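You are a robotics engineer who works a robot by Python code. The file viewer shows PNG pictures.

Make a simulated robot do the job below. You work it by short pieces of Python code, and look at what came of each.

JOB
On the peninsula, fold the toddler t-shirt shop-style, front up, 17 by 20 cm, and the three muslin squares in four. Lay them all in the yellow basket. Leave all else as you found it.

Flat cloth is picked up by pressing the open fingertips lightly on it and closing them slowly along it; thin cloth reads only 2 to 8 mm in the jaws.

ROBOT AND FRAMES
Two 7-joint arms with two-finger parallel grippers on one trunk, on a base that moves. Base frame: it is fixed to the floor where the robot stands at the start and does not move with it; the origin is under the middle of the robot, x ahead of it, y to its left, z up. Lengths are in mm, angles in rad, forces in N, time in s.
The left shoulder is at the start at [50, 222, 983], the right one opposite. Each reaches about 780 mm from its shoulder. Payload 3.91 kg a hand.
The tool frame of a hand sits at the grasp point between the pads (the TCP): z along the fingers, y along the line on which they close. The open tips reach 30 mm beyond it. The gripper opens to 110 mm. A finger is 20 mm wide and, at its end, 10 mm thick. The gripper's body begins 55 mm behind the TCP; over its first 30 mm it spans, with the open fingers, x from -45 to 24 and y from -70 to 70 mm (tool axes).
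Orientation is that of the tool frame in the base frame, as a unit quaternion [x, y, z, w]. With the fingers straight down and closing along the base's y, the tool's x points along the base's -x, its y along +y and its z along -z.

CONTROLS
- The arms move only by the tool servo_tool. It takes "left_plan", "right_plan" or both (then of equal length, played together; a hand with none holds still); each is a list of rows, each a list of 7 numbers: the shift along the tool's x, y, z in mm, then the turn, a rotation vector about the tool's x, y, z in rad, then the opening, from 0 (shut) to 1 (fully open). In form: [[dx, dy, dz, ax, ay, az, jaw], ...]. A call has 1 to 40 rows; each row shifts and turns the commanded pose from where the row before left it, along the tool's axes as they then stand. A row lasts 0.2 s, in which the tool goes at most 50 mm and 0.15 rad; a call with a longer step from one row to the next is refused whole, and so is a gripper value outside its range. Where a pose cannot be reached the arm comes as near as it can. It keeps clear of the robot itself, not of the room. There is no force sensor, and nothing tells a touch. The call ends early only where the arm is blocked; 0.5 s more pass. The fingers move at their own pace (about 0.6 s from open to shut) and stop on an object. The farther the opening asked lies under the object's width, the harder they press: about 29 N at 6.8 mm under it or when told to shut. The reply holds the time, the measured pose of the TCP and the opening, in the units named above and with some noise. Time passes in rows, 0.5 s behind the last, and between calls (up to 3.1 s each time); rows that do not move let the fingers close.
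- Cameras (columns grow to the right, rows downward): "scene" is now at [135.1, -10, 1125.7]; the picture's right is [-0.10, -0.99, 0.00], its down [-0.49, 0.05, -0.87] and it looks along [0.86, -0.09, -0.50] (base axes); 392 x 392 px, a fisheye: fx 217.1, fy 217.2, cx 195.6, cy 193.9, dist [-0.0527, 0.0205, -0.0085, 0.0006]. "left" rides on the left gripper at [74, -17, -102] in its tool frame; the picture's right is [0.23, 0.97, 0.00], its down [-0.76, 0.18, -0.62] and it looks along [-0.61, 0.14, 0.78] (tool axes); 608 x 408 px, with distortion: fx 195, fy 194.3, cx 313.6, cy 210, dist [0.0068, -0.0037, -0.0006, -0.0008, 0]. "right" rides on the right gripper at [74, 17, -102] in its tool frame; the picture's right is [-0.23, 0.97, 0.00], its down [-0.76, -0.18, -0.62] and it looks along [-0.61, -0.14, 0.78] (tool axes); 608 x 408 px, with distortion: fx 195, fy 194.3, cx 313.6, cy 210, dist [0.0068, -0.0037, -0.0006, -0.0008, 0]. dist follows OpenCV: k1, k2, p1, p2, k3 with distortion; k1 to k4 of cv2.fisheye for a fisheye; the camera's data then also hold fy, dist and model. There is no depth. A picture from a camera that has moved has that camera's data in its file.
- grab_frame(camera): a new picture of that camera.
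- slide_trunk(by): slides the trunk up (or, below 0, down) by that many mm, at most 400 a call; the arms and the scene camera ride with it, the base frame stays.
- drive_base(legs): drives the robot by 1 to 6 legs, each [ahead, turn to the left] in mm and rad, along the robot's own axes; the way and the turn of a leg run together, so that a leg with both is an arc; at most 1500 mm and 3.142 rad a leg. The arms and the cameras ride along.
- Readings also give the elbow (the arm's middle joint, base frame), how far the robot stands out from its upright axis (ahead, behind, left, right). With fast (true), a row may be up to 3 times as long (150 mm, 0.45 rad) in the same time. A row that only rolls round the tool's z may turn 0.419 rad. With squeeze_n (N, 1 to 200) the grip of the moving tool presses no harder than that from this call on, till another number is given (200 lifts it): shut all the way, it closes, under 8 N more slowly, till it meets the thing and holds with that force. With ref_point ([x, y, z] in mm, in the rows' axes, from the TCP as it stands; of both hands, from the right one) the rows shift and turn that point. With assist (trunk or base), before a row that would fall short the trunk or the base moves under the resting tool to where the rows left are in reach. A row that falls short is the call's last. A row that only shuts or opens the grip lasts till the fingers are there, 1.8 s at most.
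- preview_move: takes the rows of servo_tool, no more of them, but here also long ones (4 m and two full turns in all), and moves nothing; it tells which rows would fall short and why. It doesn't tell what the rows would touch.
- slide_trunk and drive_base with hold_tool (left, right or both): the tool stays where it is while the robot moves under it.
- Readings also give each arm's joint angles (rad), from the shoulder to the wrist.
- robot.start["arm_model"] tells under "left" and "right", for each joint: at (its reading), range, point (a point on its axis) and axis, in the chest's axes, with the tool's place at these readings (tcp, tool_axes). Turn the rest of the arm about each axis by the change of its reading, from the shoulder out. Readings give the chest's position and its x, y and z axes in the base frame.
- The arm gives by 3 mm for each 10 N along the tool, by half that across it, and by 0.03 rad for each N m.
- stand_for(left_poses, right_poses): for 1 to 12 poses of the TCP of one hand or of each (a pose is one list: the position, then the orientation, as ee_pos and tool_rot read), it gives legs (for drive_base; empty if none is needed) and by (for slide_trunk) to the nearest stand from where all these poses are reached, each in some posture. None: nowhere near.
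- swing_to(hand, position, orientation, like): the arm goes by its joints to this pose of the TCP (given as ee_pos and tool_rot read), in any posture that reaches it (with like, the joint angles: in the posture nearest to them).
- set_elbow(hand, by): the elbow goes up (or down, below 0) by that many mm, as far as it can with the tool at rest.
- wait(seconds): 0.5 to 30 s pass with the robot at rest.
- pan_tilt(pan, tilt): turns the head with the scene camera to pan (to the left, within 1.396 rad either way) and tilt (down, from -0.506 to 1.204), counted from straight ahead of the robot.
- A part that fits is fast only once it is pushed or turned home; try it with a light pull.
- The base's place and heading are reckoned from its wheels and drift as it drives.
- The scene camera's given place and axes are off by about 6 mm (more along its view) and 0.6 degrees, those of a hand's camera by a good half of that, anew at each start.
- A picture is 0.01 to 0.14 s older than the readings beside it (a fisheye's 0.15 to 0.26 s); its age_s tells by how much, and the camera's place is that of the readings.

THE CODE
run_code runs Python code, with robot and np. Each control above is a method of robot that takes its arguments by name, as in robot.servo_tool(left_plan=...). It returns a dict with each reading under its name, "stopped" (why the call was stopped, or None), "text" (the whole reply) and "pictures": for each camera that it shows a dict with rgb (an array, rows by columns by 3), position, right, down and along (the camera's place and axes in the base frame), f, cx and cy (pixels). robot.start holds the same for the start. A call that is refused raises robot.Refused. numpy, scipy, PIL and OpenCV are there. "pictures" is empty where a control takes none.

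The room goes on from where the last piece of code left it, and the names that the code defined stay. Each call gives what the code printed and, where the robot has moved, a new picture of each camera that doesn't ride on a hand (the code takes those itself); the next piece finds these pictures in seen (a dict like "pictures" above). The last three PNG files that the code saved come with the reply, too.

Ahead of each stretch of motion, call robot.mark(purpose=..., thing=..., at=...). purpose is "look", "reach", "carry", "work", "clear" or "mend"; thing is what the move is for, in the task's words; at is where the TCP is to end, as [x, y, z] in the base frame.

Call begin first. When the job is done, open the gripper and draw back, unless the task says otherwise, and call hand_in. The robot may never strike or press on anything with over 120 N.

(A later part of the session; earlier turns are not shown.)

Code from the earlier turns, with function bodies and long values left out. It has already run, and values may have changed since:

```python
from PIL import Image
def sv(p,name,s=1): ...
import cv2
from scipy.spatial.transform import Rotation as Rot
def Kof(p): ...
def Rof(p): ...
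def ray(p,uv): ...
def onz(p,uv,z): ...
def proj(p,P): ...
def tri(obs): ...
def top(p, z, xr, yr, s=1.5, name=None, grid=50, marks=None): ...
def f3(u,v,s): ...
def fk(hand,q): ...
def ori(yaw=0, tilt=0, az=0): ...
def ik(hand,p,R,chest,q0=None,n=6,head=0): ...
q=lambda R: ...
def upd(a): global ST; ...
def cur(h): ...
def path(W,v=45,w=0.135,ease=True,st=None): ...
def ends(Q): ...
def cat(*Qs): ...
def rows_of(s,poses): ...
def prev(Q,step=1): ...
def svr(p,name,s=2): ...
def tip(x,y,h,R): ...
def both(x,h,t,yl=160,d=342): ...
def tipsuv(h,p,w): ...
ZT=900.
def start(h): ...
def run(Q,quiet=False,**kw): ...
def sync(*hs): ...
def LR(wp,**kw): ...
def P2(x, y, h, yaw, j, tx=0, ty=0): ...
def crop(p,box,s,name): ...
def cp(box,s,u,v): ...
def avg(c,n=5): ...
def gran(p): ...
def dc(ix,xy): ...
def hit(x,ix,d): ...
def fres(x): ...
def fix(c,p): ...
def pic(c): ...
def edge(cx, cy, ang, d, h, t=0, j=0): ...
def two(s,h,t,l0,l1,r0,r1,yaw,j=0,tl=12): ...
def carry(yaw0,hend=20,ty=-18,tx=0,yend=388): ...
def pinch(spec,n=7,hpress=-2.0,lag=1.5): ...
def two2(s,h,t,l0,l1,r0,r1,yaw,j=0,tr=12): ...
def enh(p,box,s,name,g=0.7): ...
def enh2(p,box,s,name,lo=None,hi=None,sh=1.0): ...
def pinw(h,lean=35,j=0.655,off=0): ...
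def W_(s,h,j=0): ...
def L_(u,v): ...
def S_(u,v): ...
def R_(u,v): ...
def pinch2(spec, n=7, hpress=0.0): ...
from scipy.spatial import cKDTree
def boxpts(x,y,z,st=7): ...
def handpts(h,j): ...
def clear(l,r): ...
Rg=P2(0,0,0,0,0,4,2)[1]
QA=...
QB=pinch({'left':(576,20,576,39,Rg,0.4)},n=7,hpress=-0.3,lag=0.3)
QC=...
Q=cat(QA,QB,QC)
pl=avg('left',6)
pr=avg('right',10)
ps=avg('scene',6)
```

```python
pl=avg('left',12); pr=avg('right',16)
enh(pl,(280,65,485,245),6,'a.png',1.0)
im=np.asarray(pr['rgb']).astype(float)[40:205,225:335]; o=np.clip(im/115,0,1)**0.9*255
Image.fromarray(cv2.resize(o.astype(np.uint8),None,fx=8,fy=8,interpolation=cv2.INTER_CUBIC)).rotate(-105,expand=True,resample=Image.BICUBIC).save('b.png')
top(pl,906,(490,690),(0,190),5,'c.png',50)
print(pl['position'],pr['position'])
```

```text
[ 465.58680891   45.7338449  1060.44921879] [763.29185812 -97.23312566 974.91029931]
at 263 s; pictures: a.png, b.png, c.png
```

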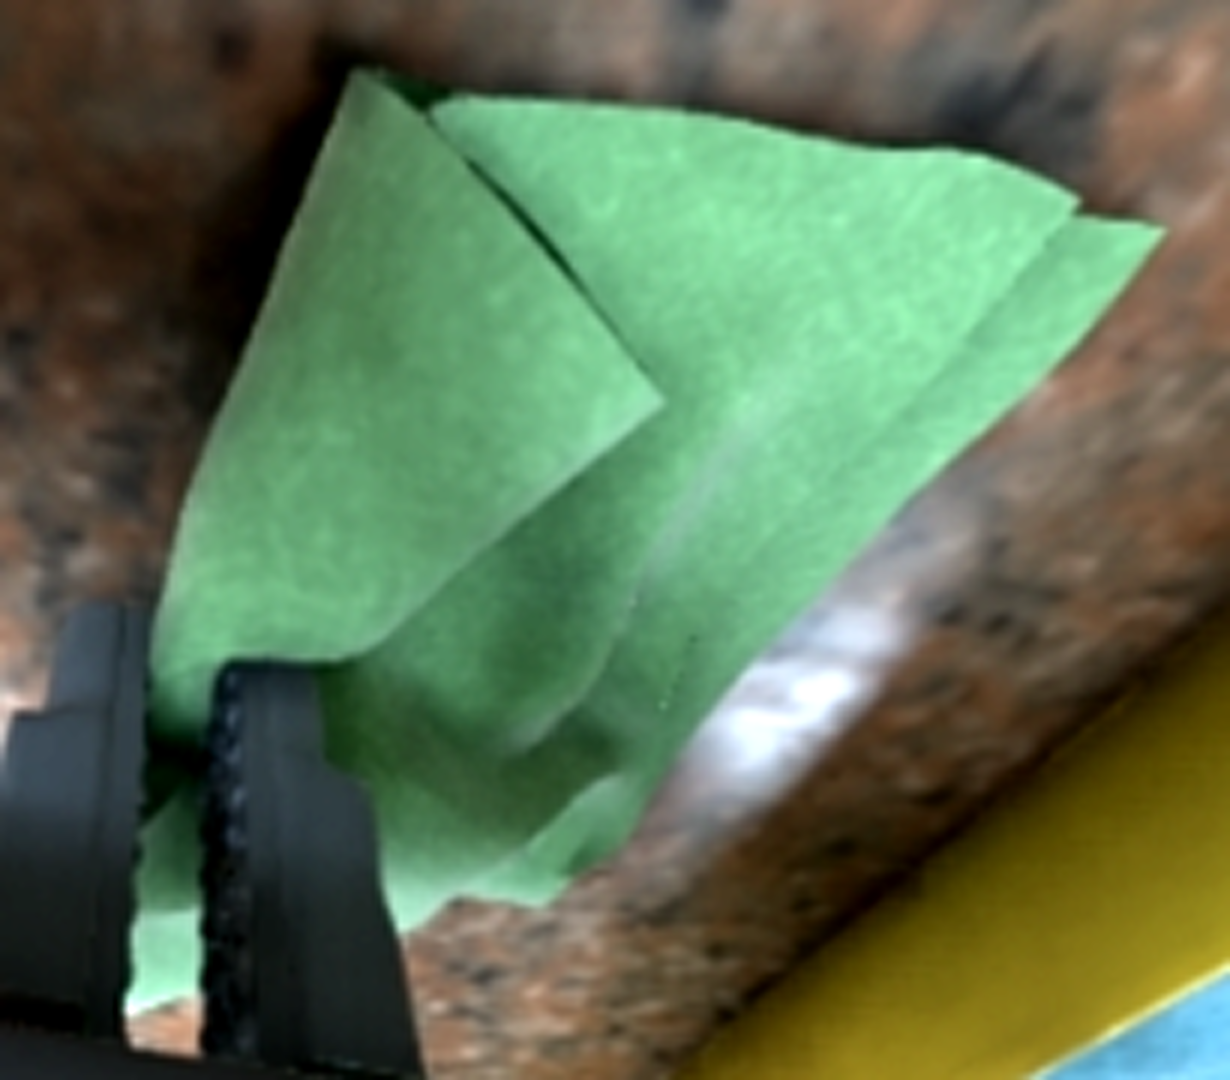

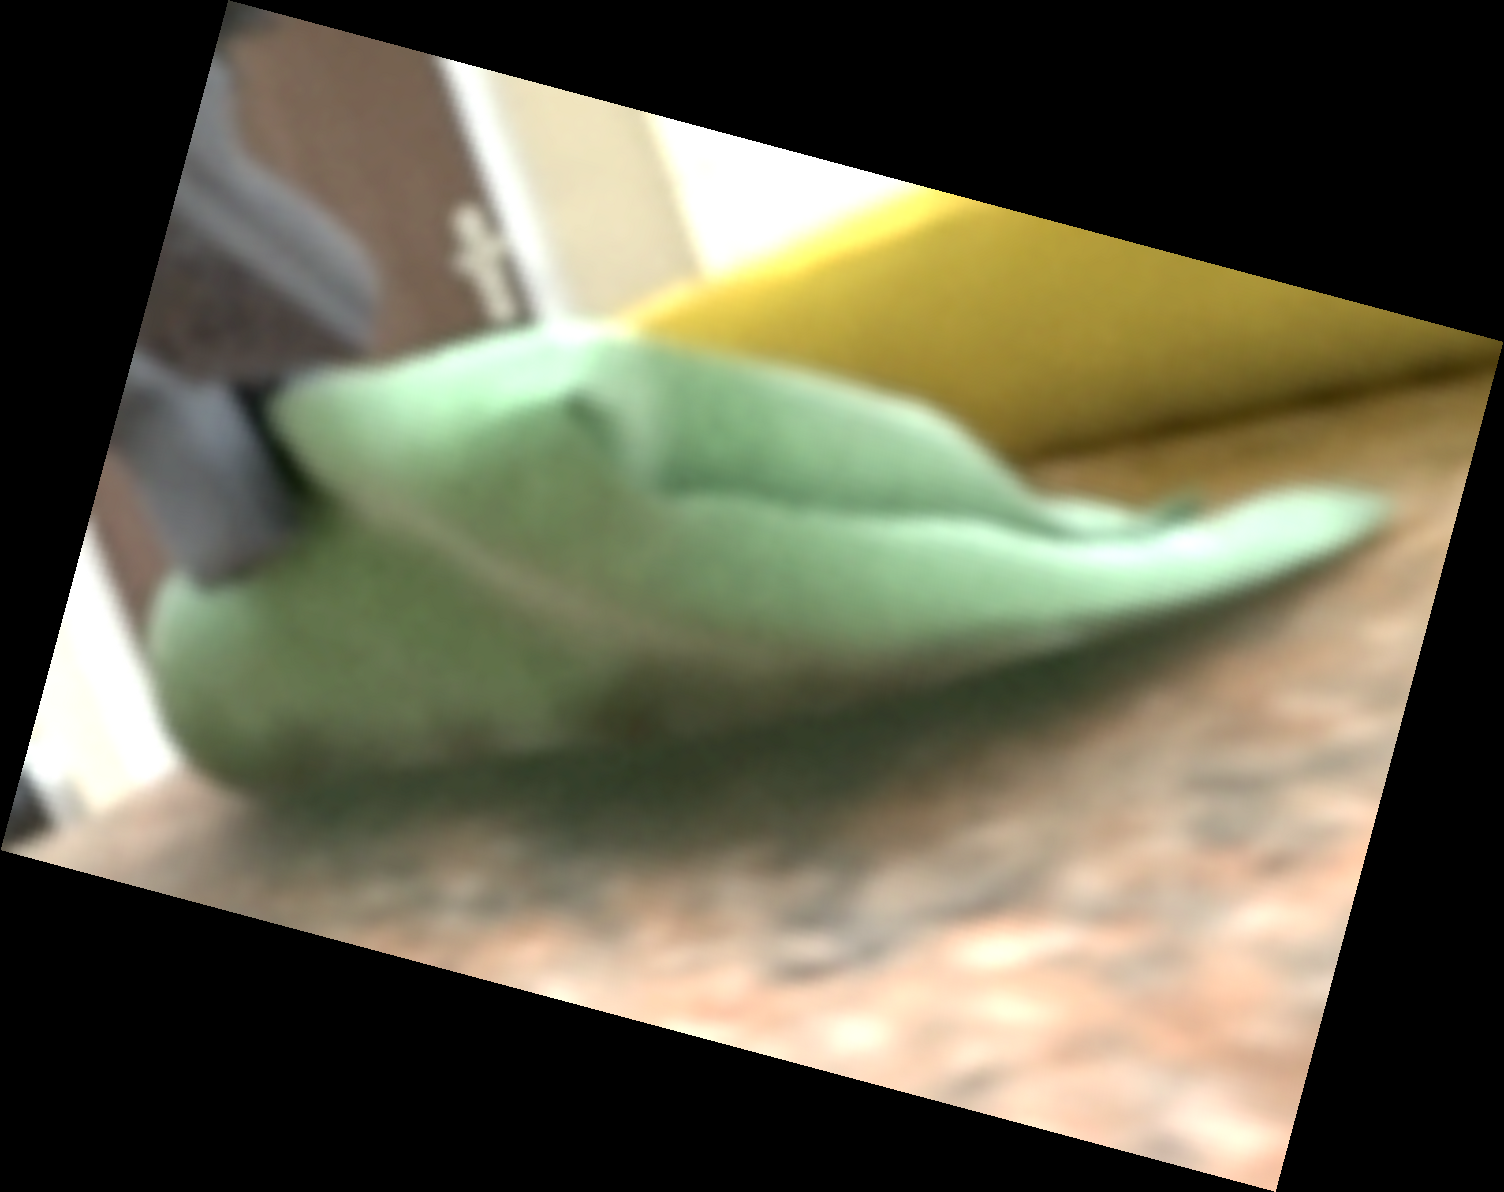

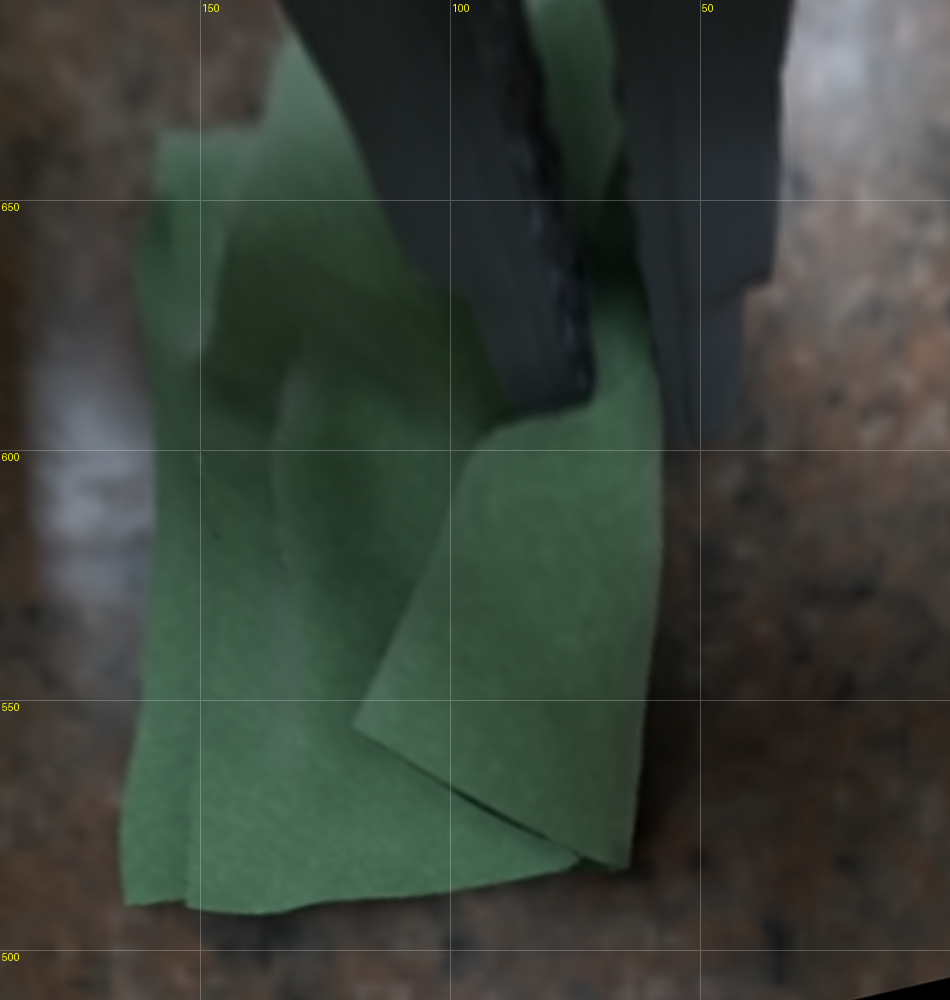

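```python
Q1=path({'left':[P2(576,54,47,0,0,8,4),P2(576,34,42,0,0,2,12),P2(577,0,36,1,0,0,20)],
         'right':[P2(645,-110,72,-180,0.55,-21,50),P2(625,-250,115,-179,0.47,-11,26),P2(605,-400,135,-178,0.4,0,0)]},v=45,w=0.142)
print(len(Q1['left']),prev(Q1)['text'][:300]); print([clear(l,r)[0] for l,r in list(zip(Q1['left'],Q1['right']))[:6]])
robot.mark(purpose='carry',thing='green muslin square',at=[808,375,958])
run(Q1)
pl=avg('left',8); pr=avg('right',8); ps=avg('scene',6)
enh(pl,(250,30,500,245),5,'a.png',1.0); top(pl,906,(470,690),(-40,170),5,'b.png',50); enh(ps,(110,160,230,265),8,'c.png',1.0)
```

```text
preview 10 rows, step 1 : every row is in reach
10 every row is in reach
[np.float64(55.6), np.float64(61.9), np.float64(82.1), np.float64(108.1), np.float64(133.9), np.float64(158.7)]
left at [575.5  -9.4 964.1] err [-1.5  0.9 -0.1] rot err 0.006 w 9.2 q [1.751, -0.08, -2.04, 1.691, -1.386, 1.419, -1.449]
right at [ 606.1 -399.9 1064.1] err [ 1.1  0.1 -0.9] rot err 0.005 w 44.0 q [1.667, 1.477, -1.602, 1.963, -1.541, 1.628, 0.447]
clock 266.5 rows 10 chest [245.6, 1.1, 1233.1]
at 266 s; pictures: scene, a.png, b.png, c.png
```

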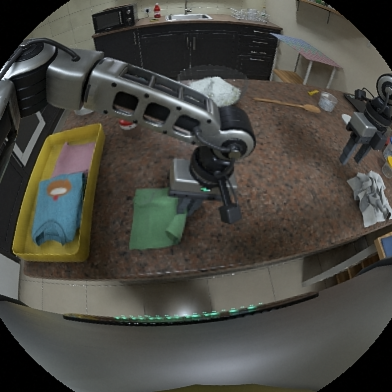

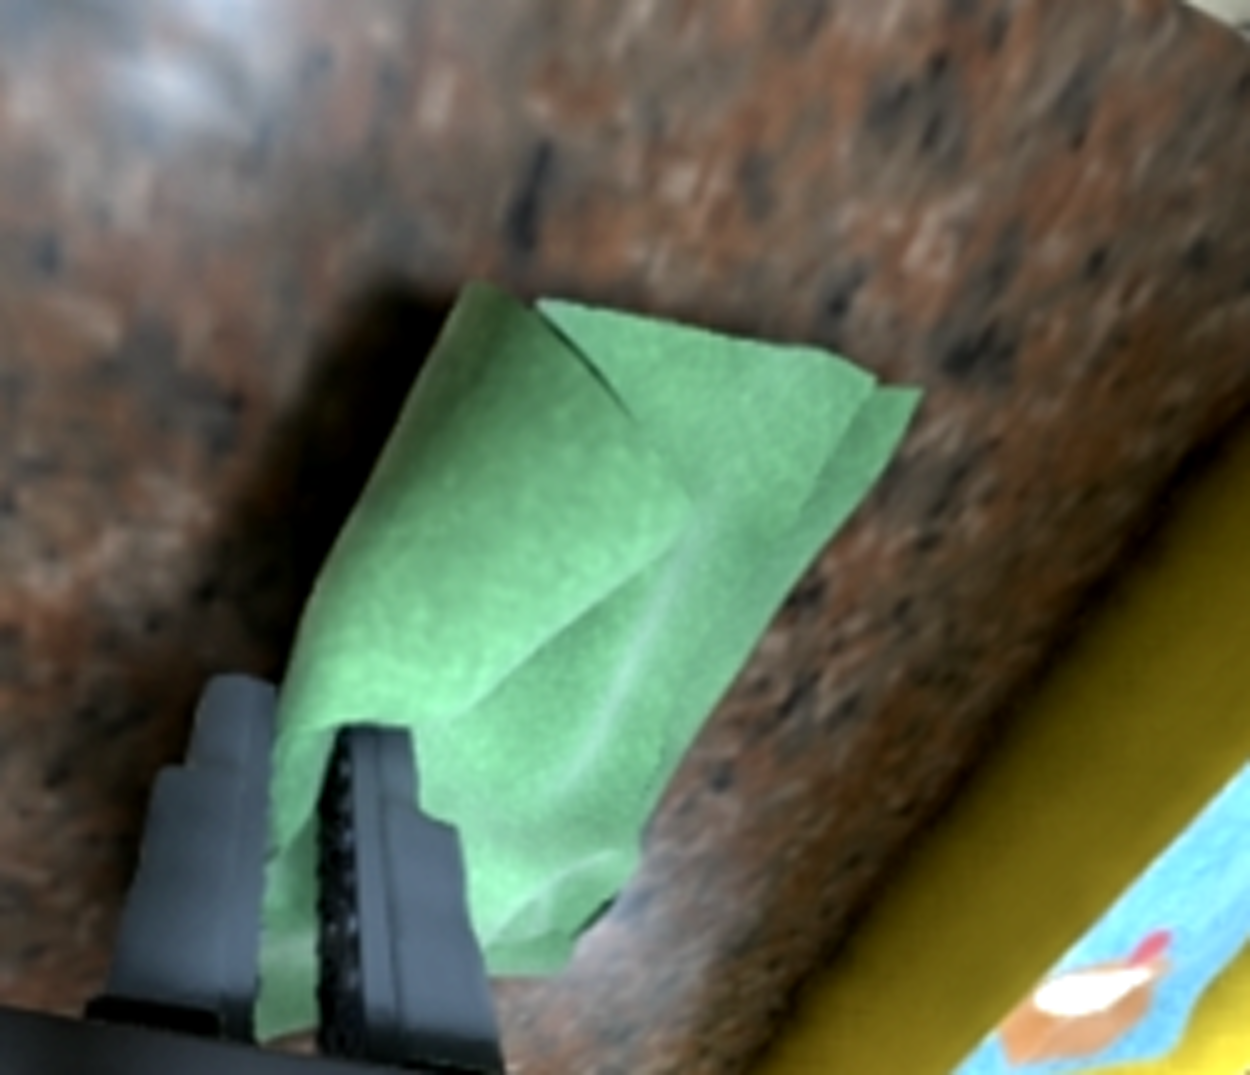

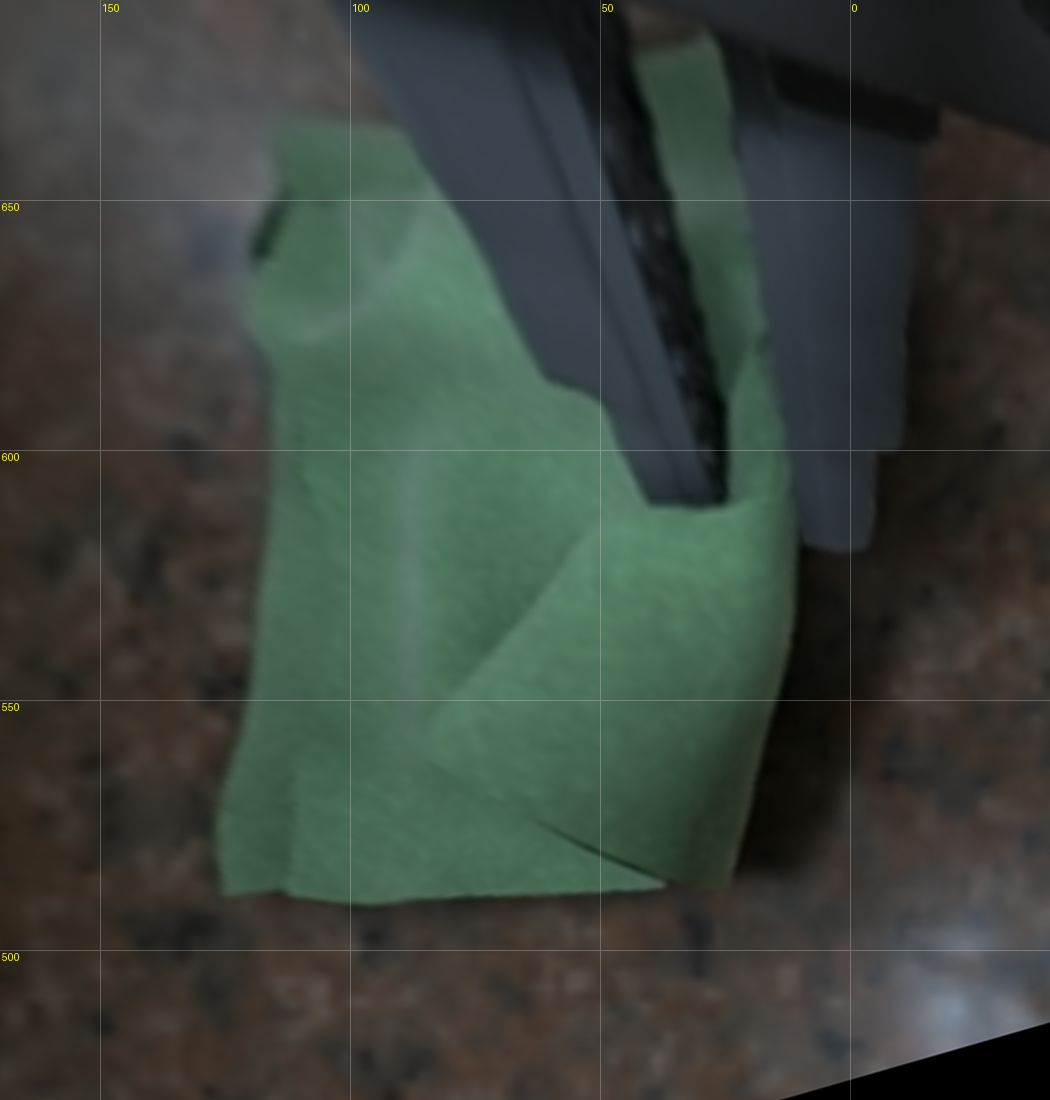

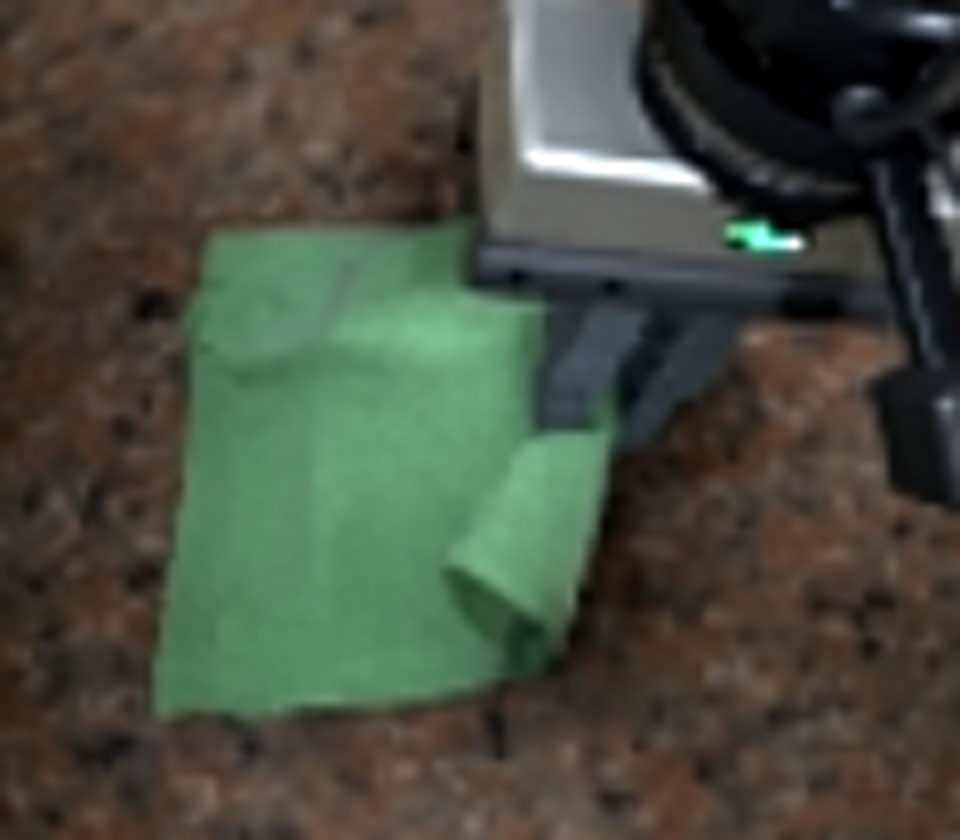

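```python
from scipy.interpolate import CubicSpline
K=np.array([(577,0),(590,-45),(625,-82),(675,-95),(728,-75),(762,-25),(774,40),(778,110),(786,180),(800,245),(809,305),(810,350),(808,378)],float)
sK=np.r_[0,np.cumsum(np.linalg.norm(np.diff(K,axis=0),axis=1))]; cs=CubicSpline(sK,K)
S=np.arange(0,sK[-1],1.0); th=np.radians(-89.); TH=[]
for s in S:
    v=cs(s,1); TH.append(th); th+=np.sin(np.arctan2(v[1],v[0])-th)/72.
TH=np.degrees(TH)+90
for s in sK[:-1]: print(round(s),cs(s).round(),round(TH[int(s)],1))
print(TH[-1])
def Wc(x,y,h,yaw,lean,j=0,out=0):
    # lean: tips trail toward the packet (tool +y); out: tips lean away from the left shoulder
    R=ori(yaw,lean,yaw+90); a=np.arctan2(y-222,x-295); R=Rot.from_rotvec(np.radians(out)*np.array([np.sin(a),-np.cos(a),0])).as_matrix()@R
    return (tip(x,y,h,R),R,j)
H=[36,35,35,35,35,36,42,58,76,78,70,52,30]; LE=[20,16,12,10,10,10,12,14,14,14,14,16,18]; OU=[0,0,2,4,5,5,4,3,3,3,3,3,3]
YW=[TH[min(int(s),len(S)-1)] for s in sK]
WP=[Wc(K[i,0],K[i,1],H[i],YW[i],LE[i],0,OU[i]) for i in range(1,len(K))]
Q1=path({'left':WP},v=34,w=0.146); print(len(Q1['left']),prev(Q1)['text'][:500])
```

```text
0 [577.   0.] 1.0
47 [590. -45.] 8.5
98 [625. -82.] 26.3
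149 [675. -95.] 51.0
206 [728. -75.] 82.5
267 [762. -25.] 116.7
333 [774.  40.] 147.8
403 [778. 110.] 165.7
473 [786. 180.] 170.3
540 [800. 245.] 168.8
600 [809. 305.] 170.5
645 [810. 350.] 174.5
177.5664732441874
preview 30 rows, step 1 : every row is in reach
30 every row is in reach
at 266 s; pictures: scene
```

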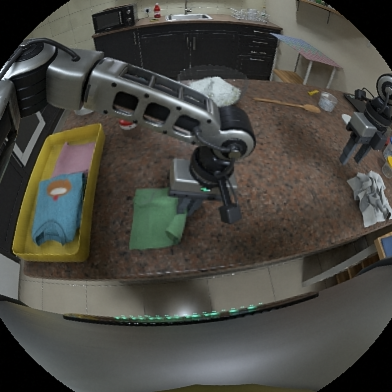

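```python
Q1=path({'left':WP[:7]},v=34,w=0.146); print(len(Q1['left']))
run(Q1)
pl=avg('left',8); ps=avg('scene',6)
sv(pl,'a.png',2); top(pl,906,(660,920),(-60,200),4,'b.png',50); top(ps,906,(620,940),(-60,460),2,'c.png',50)
```

```text
22
left at [777.6 117.9 986.4] err [-0.7  0.5 -0.7] rot err 0.007 w 2.6 q [1.733, 0.447, -2.075, 1.288, -1.075, 1.056, 0.4]
clock 271.4 rows 22 chest [245.7, 1.0, 1234.1]
at 271 s; pictures: scene, a.png, b.png, c.png
```

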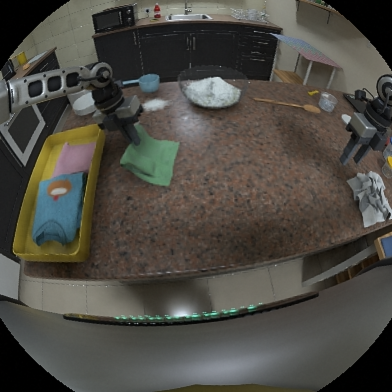

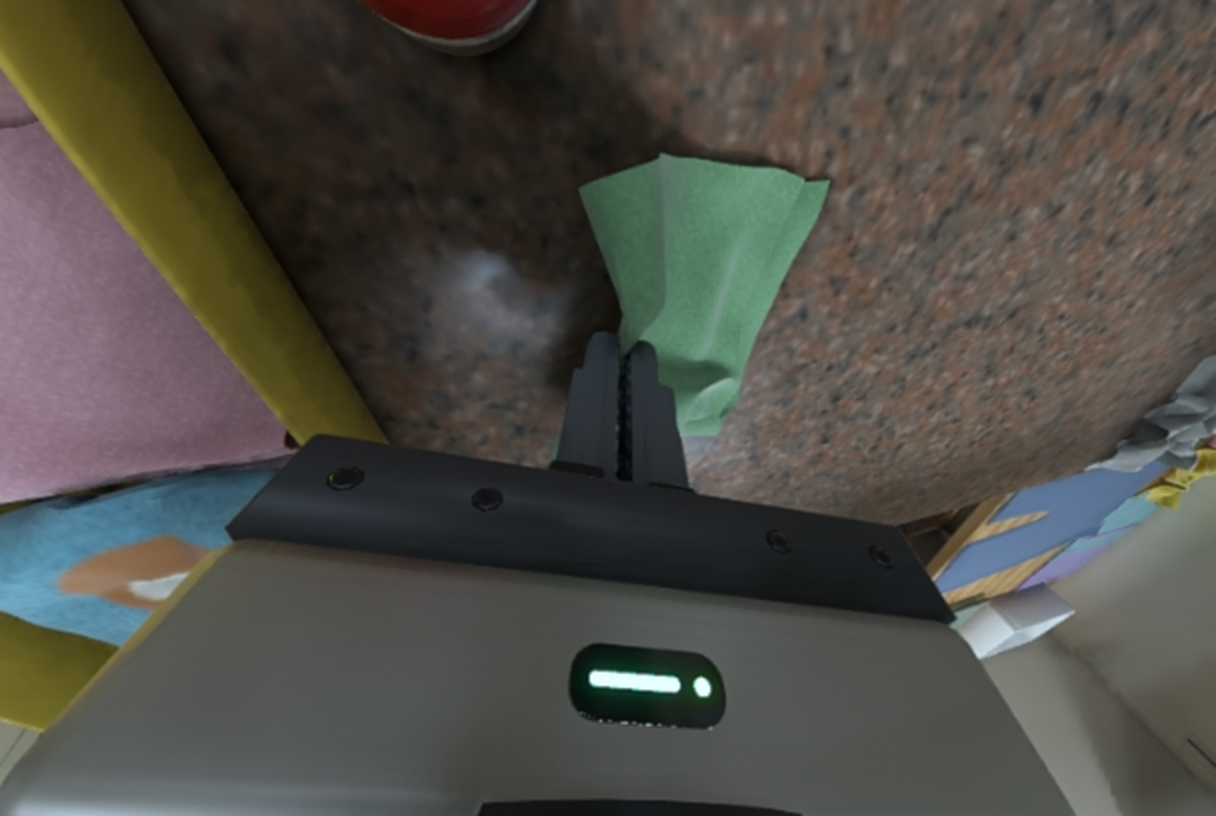

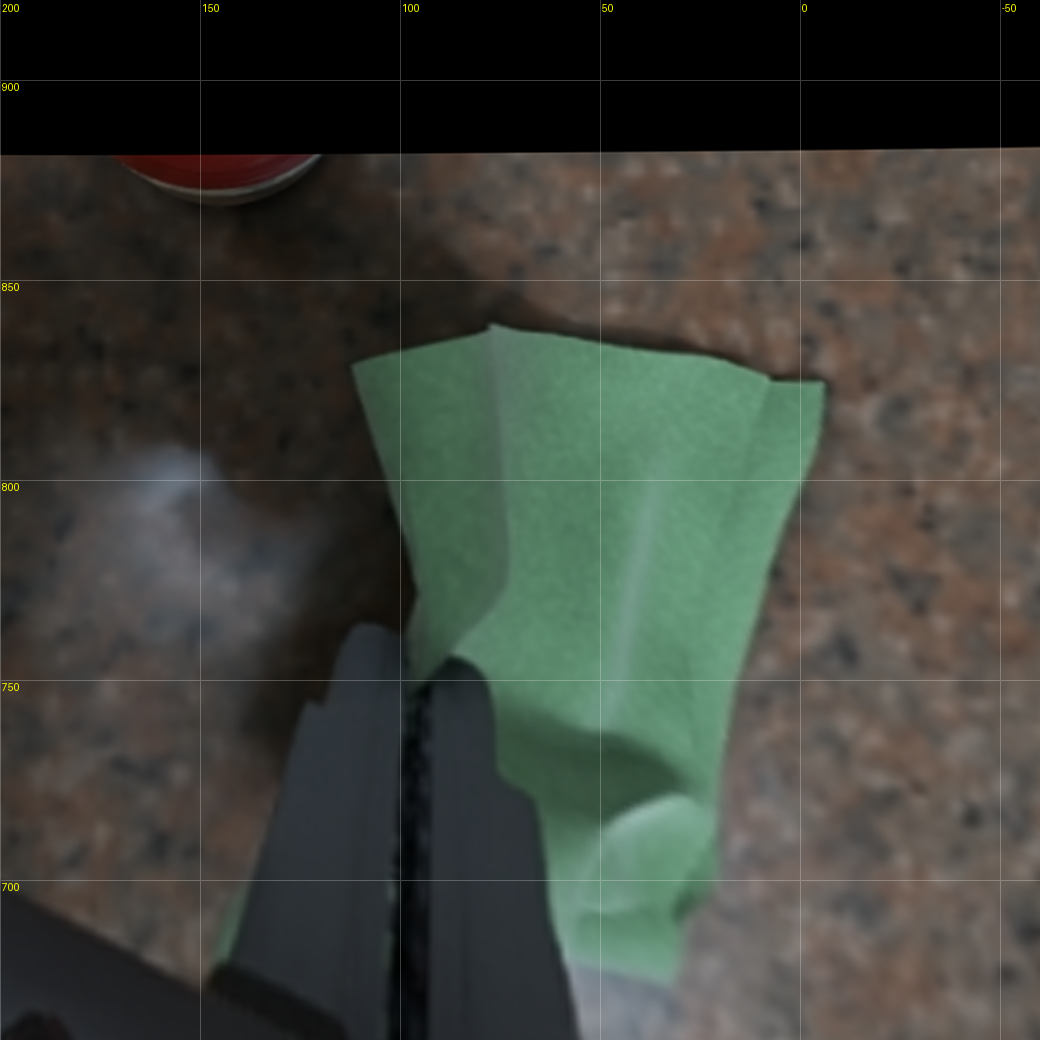

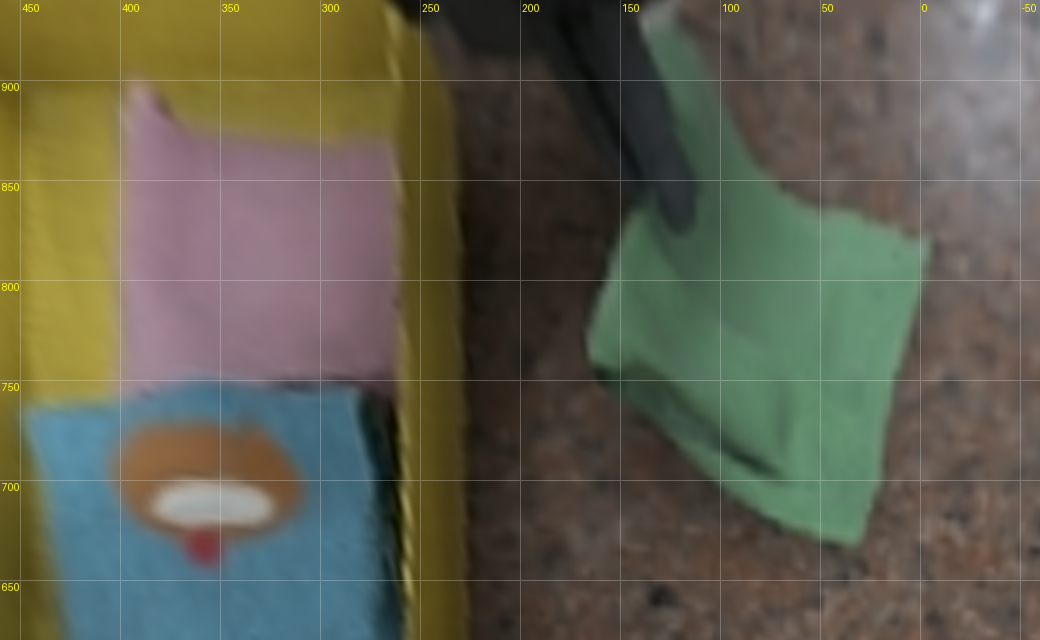

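```python
WP2=[Wc(786,178,80,170,14,0,3),Wc(800,245,82,171,14,0,3),Wc(811,303,72,174,14,0,3),Wc(813,348,54,178,16,0,3),Wc(811,376,34,180,18,0,3)]
Q1=path({'left':WP2},v=[30,30,28,24,18]); print(len(Q1['left']),prev(Q1)['text'][:100])
run(Q1)
pl=avg('left',8); ps=avg('scene',6)
sv(pl,'a.png',2); top(pl,920,(680,920),(200,470),4,'b.png',50); top(ps,920,(480,940),(150,480),2.5,'c.png',50)
```

```text
preview 12 rows, step 1 : every row is in reach
12 every row is in reach
left at [808.4 385.  961.5] err [-1.2  0.2 -1.1] rot err 0.004 w 2.6 q [1.571, 0.761, -2.016, 0.785, -0.927, 1.239, -0.134]
clock 274.3 rows 12 chest [245.5, 1.2, 1233.0]
at 274 s; pictures: scene, a.png, b.png, c.png
```

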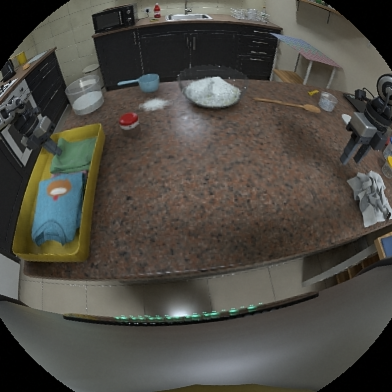

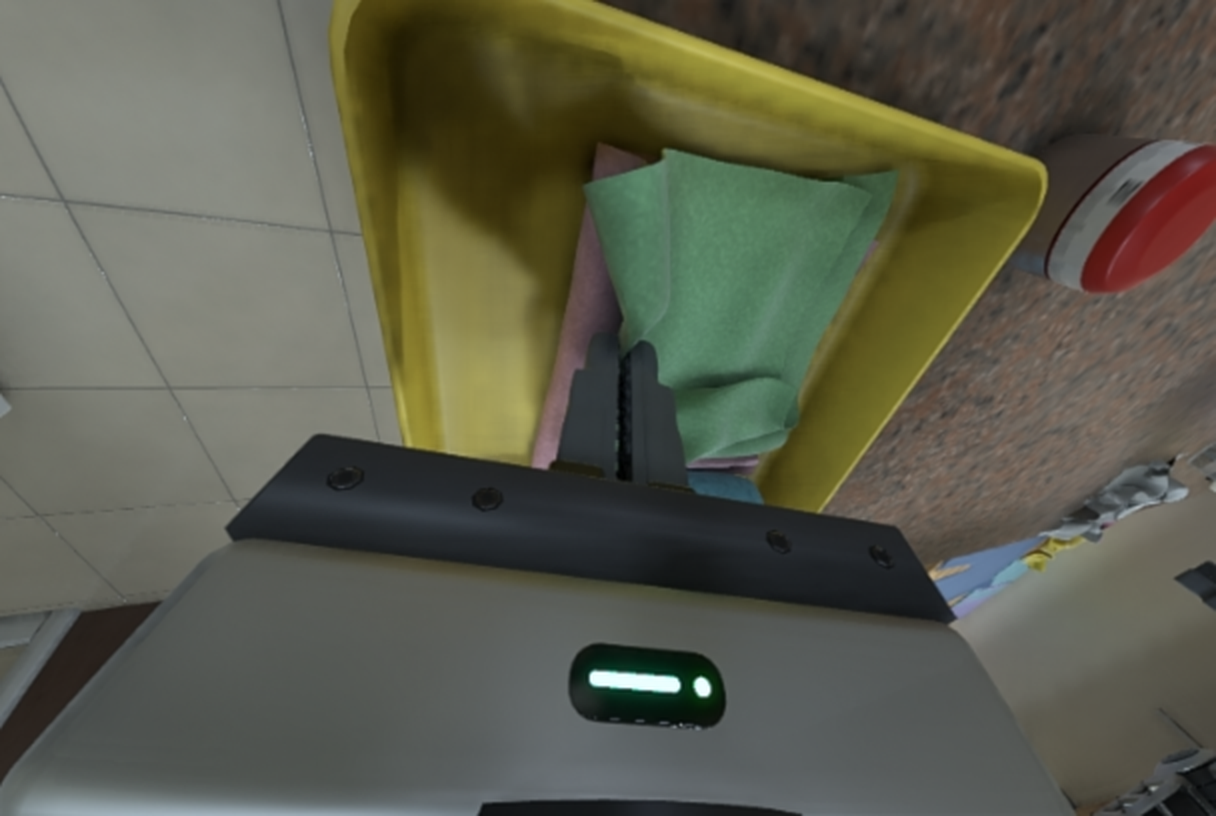

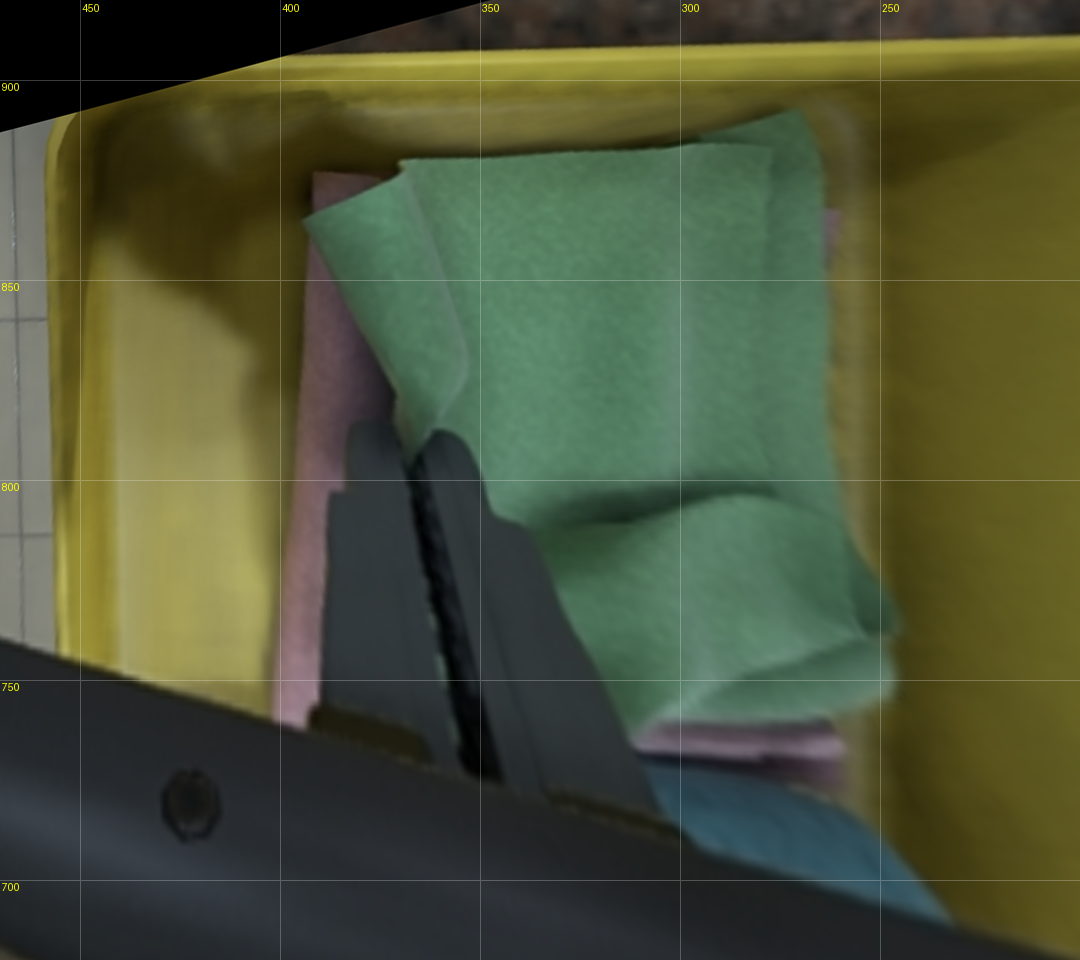

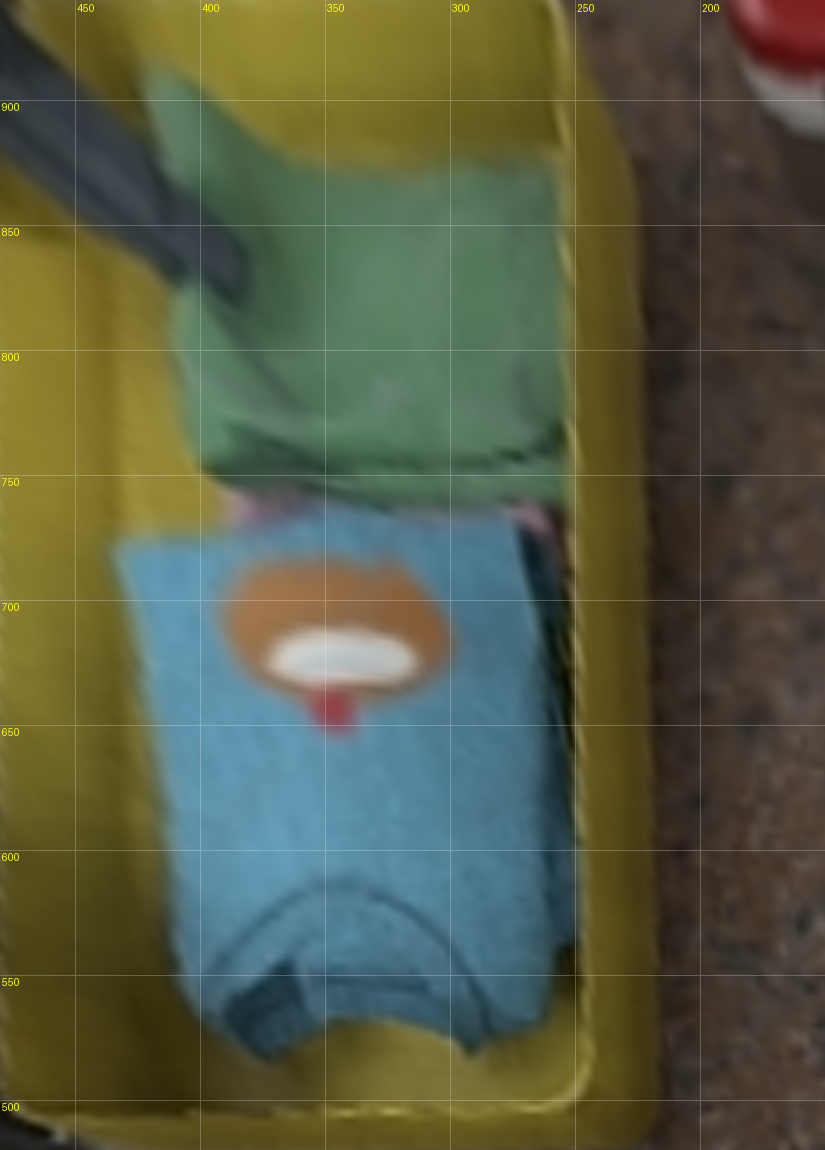

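```python
Q1=path({'left':[Wc(808,385,26,180,18,0,3),Wc(808,393,24,180,18,0.17,3),Wc(808,411,23,180,15,0.17,3),Wc(806,412,45,180,13,0.17,3),Wc(790,385,110,172,6,0.25,3)]},v=[9,4,10,20,40])
robot.mark(purpose='clear',thing='green muslin square',at=Q1['left'][-1][0].round().tolist())
print(len(Q1['left']),prev(Q1)['text'][:100])
run(Q1)
pl=avg('left',8); ps=avg('scene',8)
enh(pl,(200,40,450,250),5,'a.png',1.0); top(pl,920,(680,920),(200,470),4,'b.png',50); top(ps,920,(480,940),(150,480),2.5,'c.png',50)
```

```text
preview 10 rows, step 1 : every row is in reach
10 every row is in reach
left at [ 788.7  388.4 1038.8] err [-0.3  0.8 -1.1] rot err 0.004 w 27.4 q [1.88, 0.838, -2.175, 1.105, -1.126, 1.297, -0.003]
clock 277.3 rows 10 chest [245.6, 1.1, 1232.7]
at 277 s; pictures: scene, a.png, b.png, c.png
```

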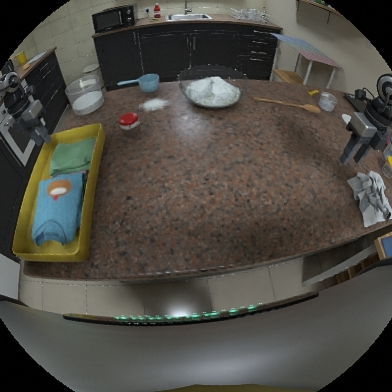

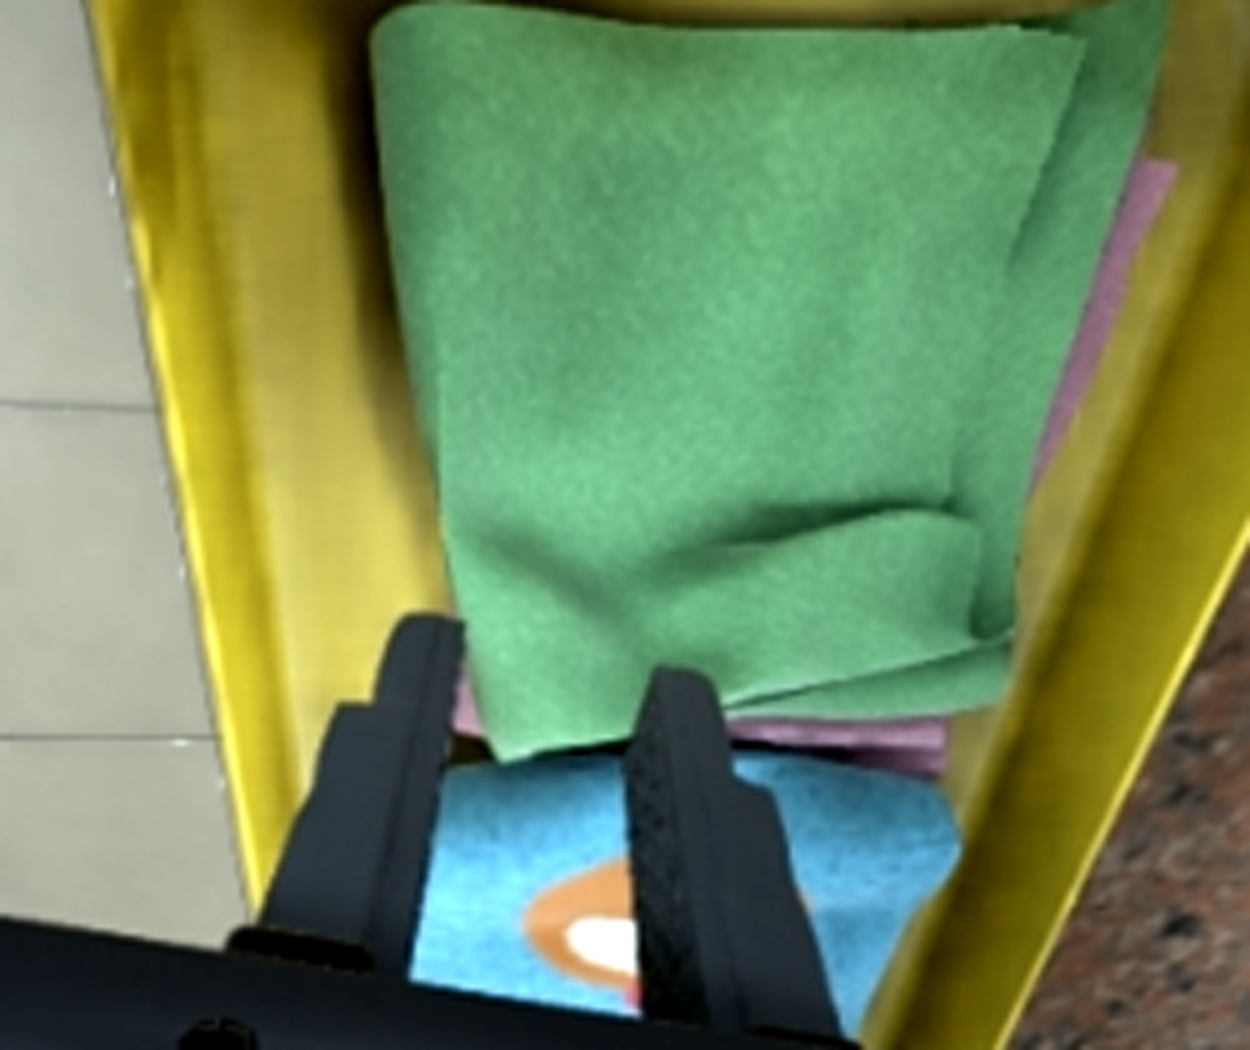

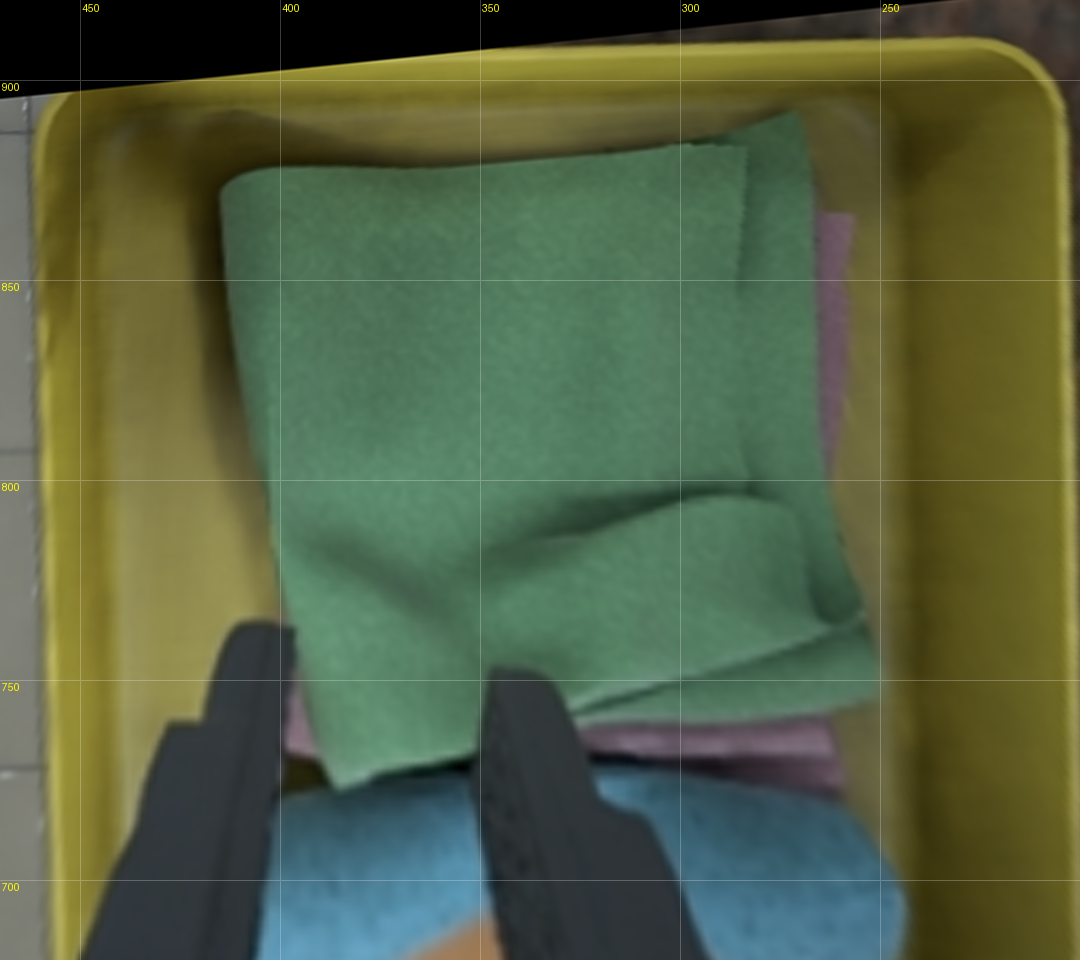

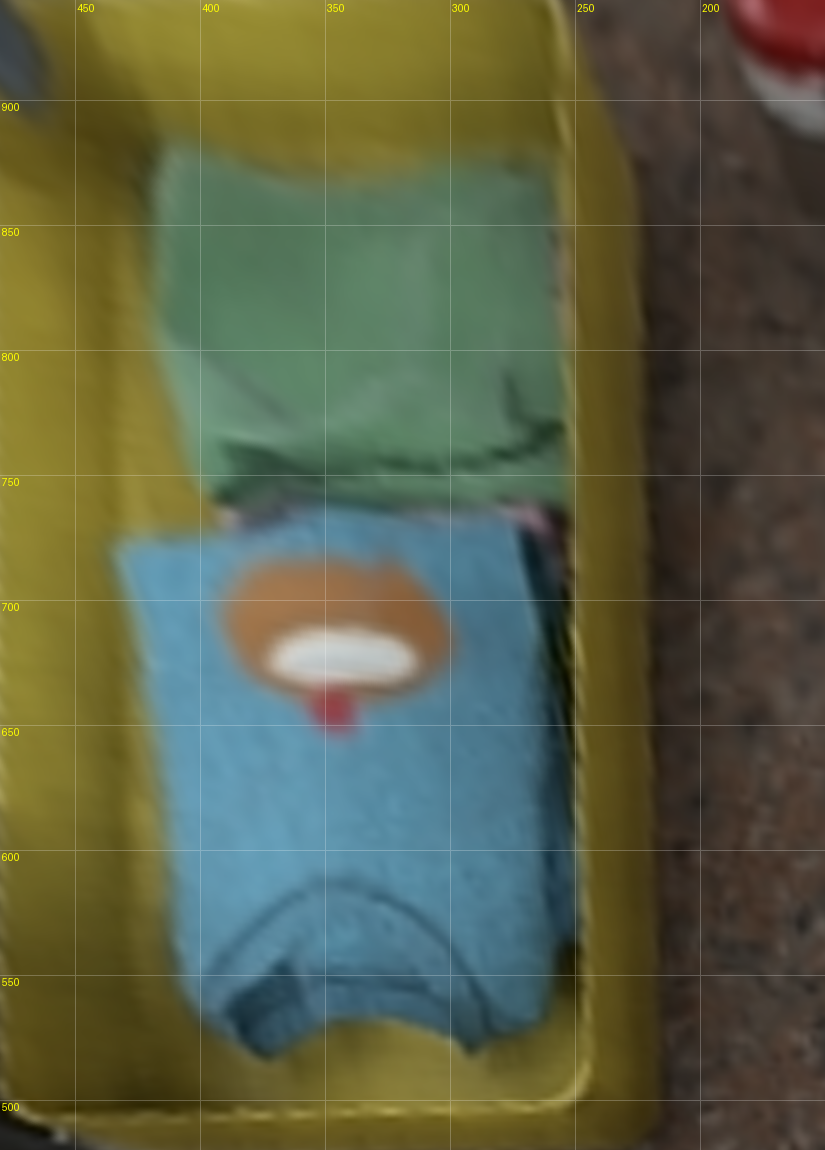

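```python
pr=avg('right',12)
top(pr,905,(440,760),(-800,-440),3.2,'a.png',50); enh(pr,(360,0,608,220),5,'b.png',1.0); top(ps,905,(440,760),(-800,-440),3,'c.png',50)
print(pr['position'])
```

```text
[ 677.00967518 -413.6788549  1166.37298118]
at 277 s; pictures: a.png, b.png, c.png
```

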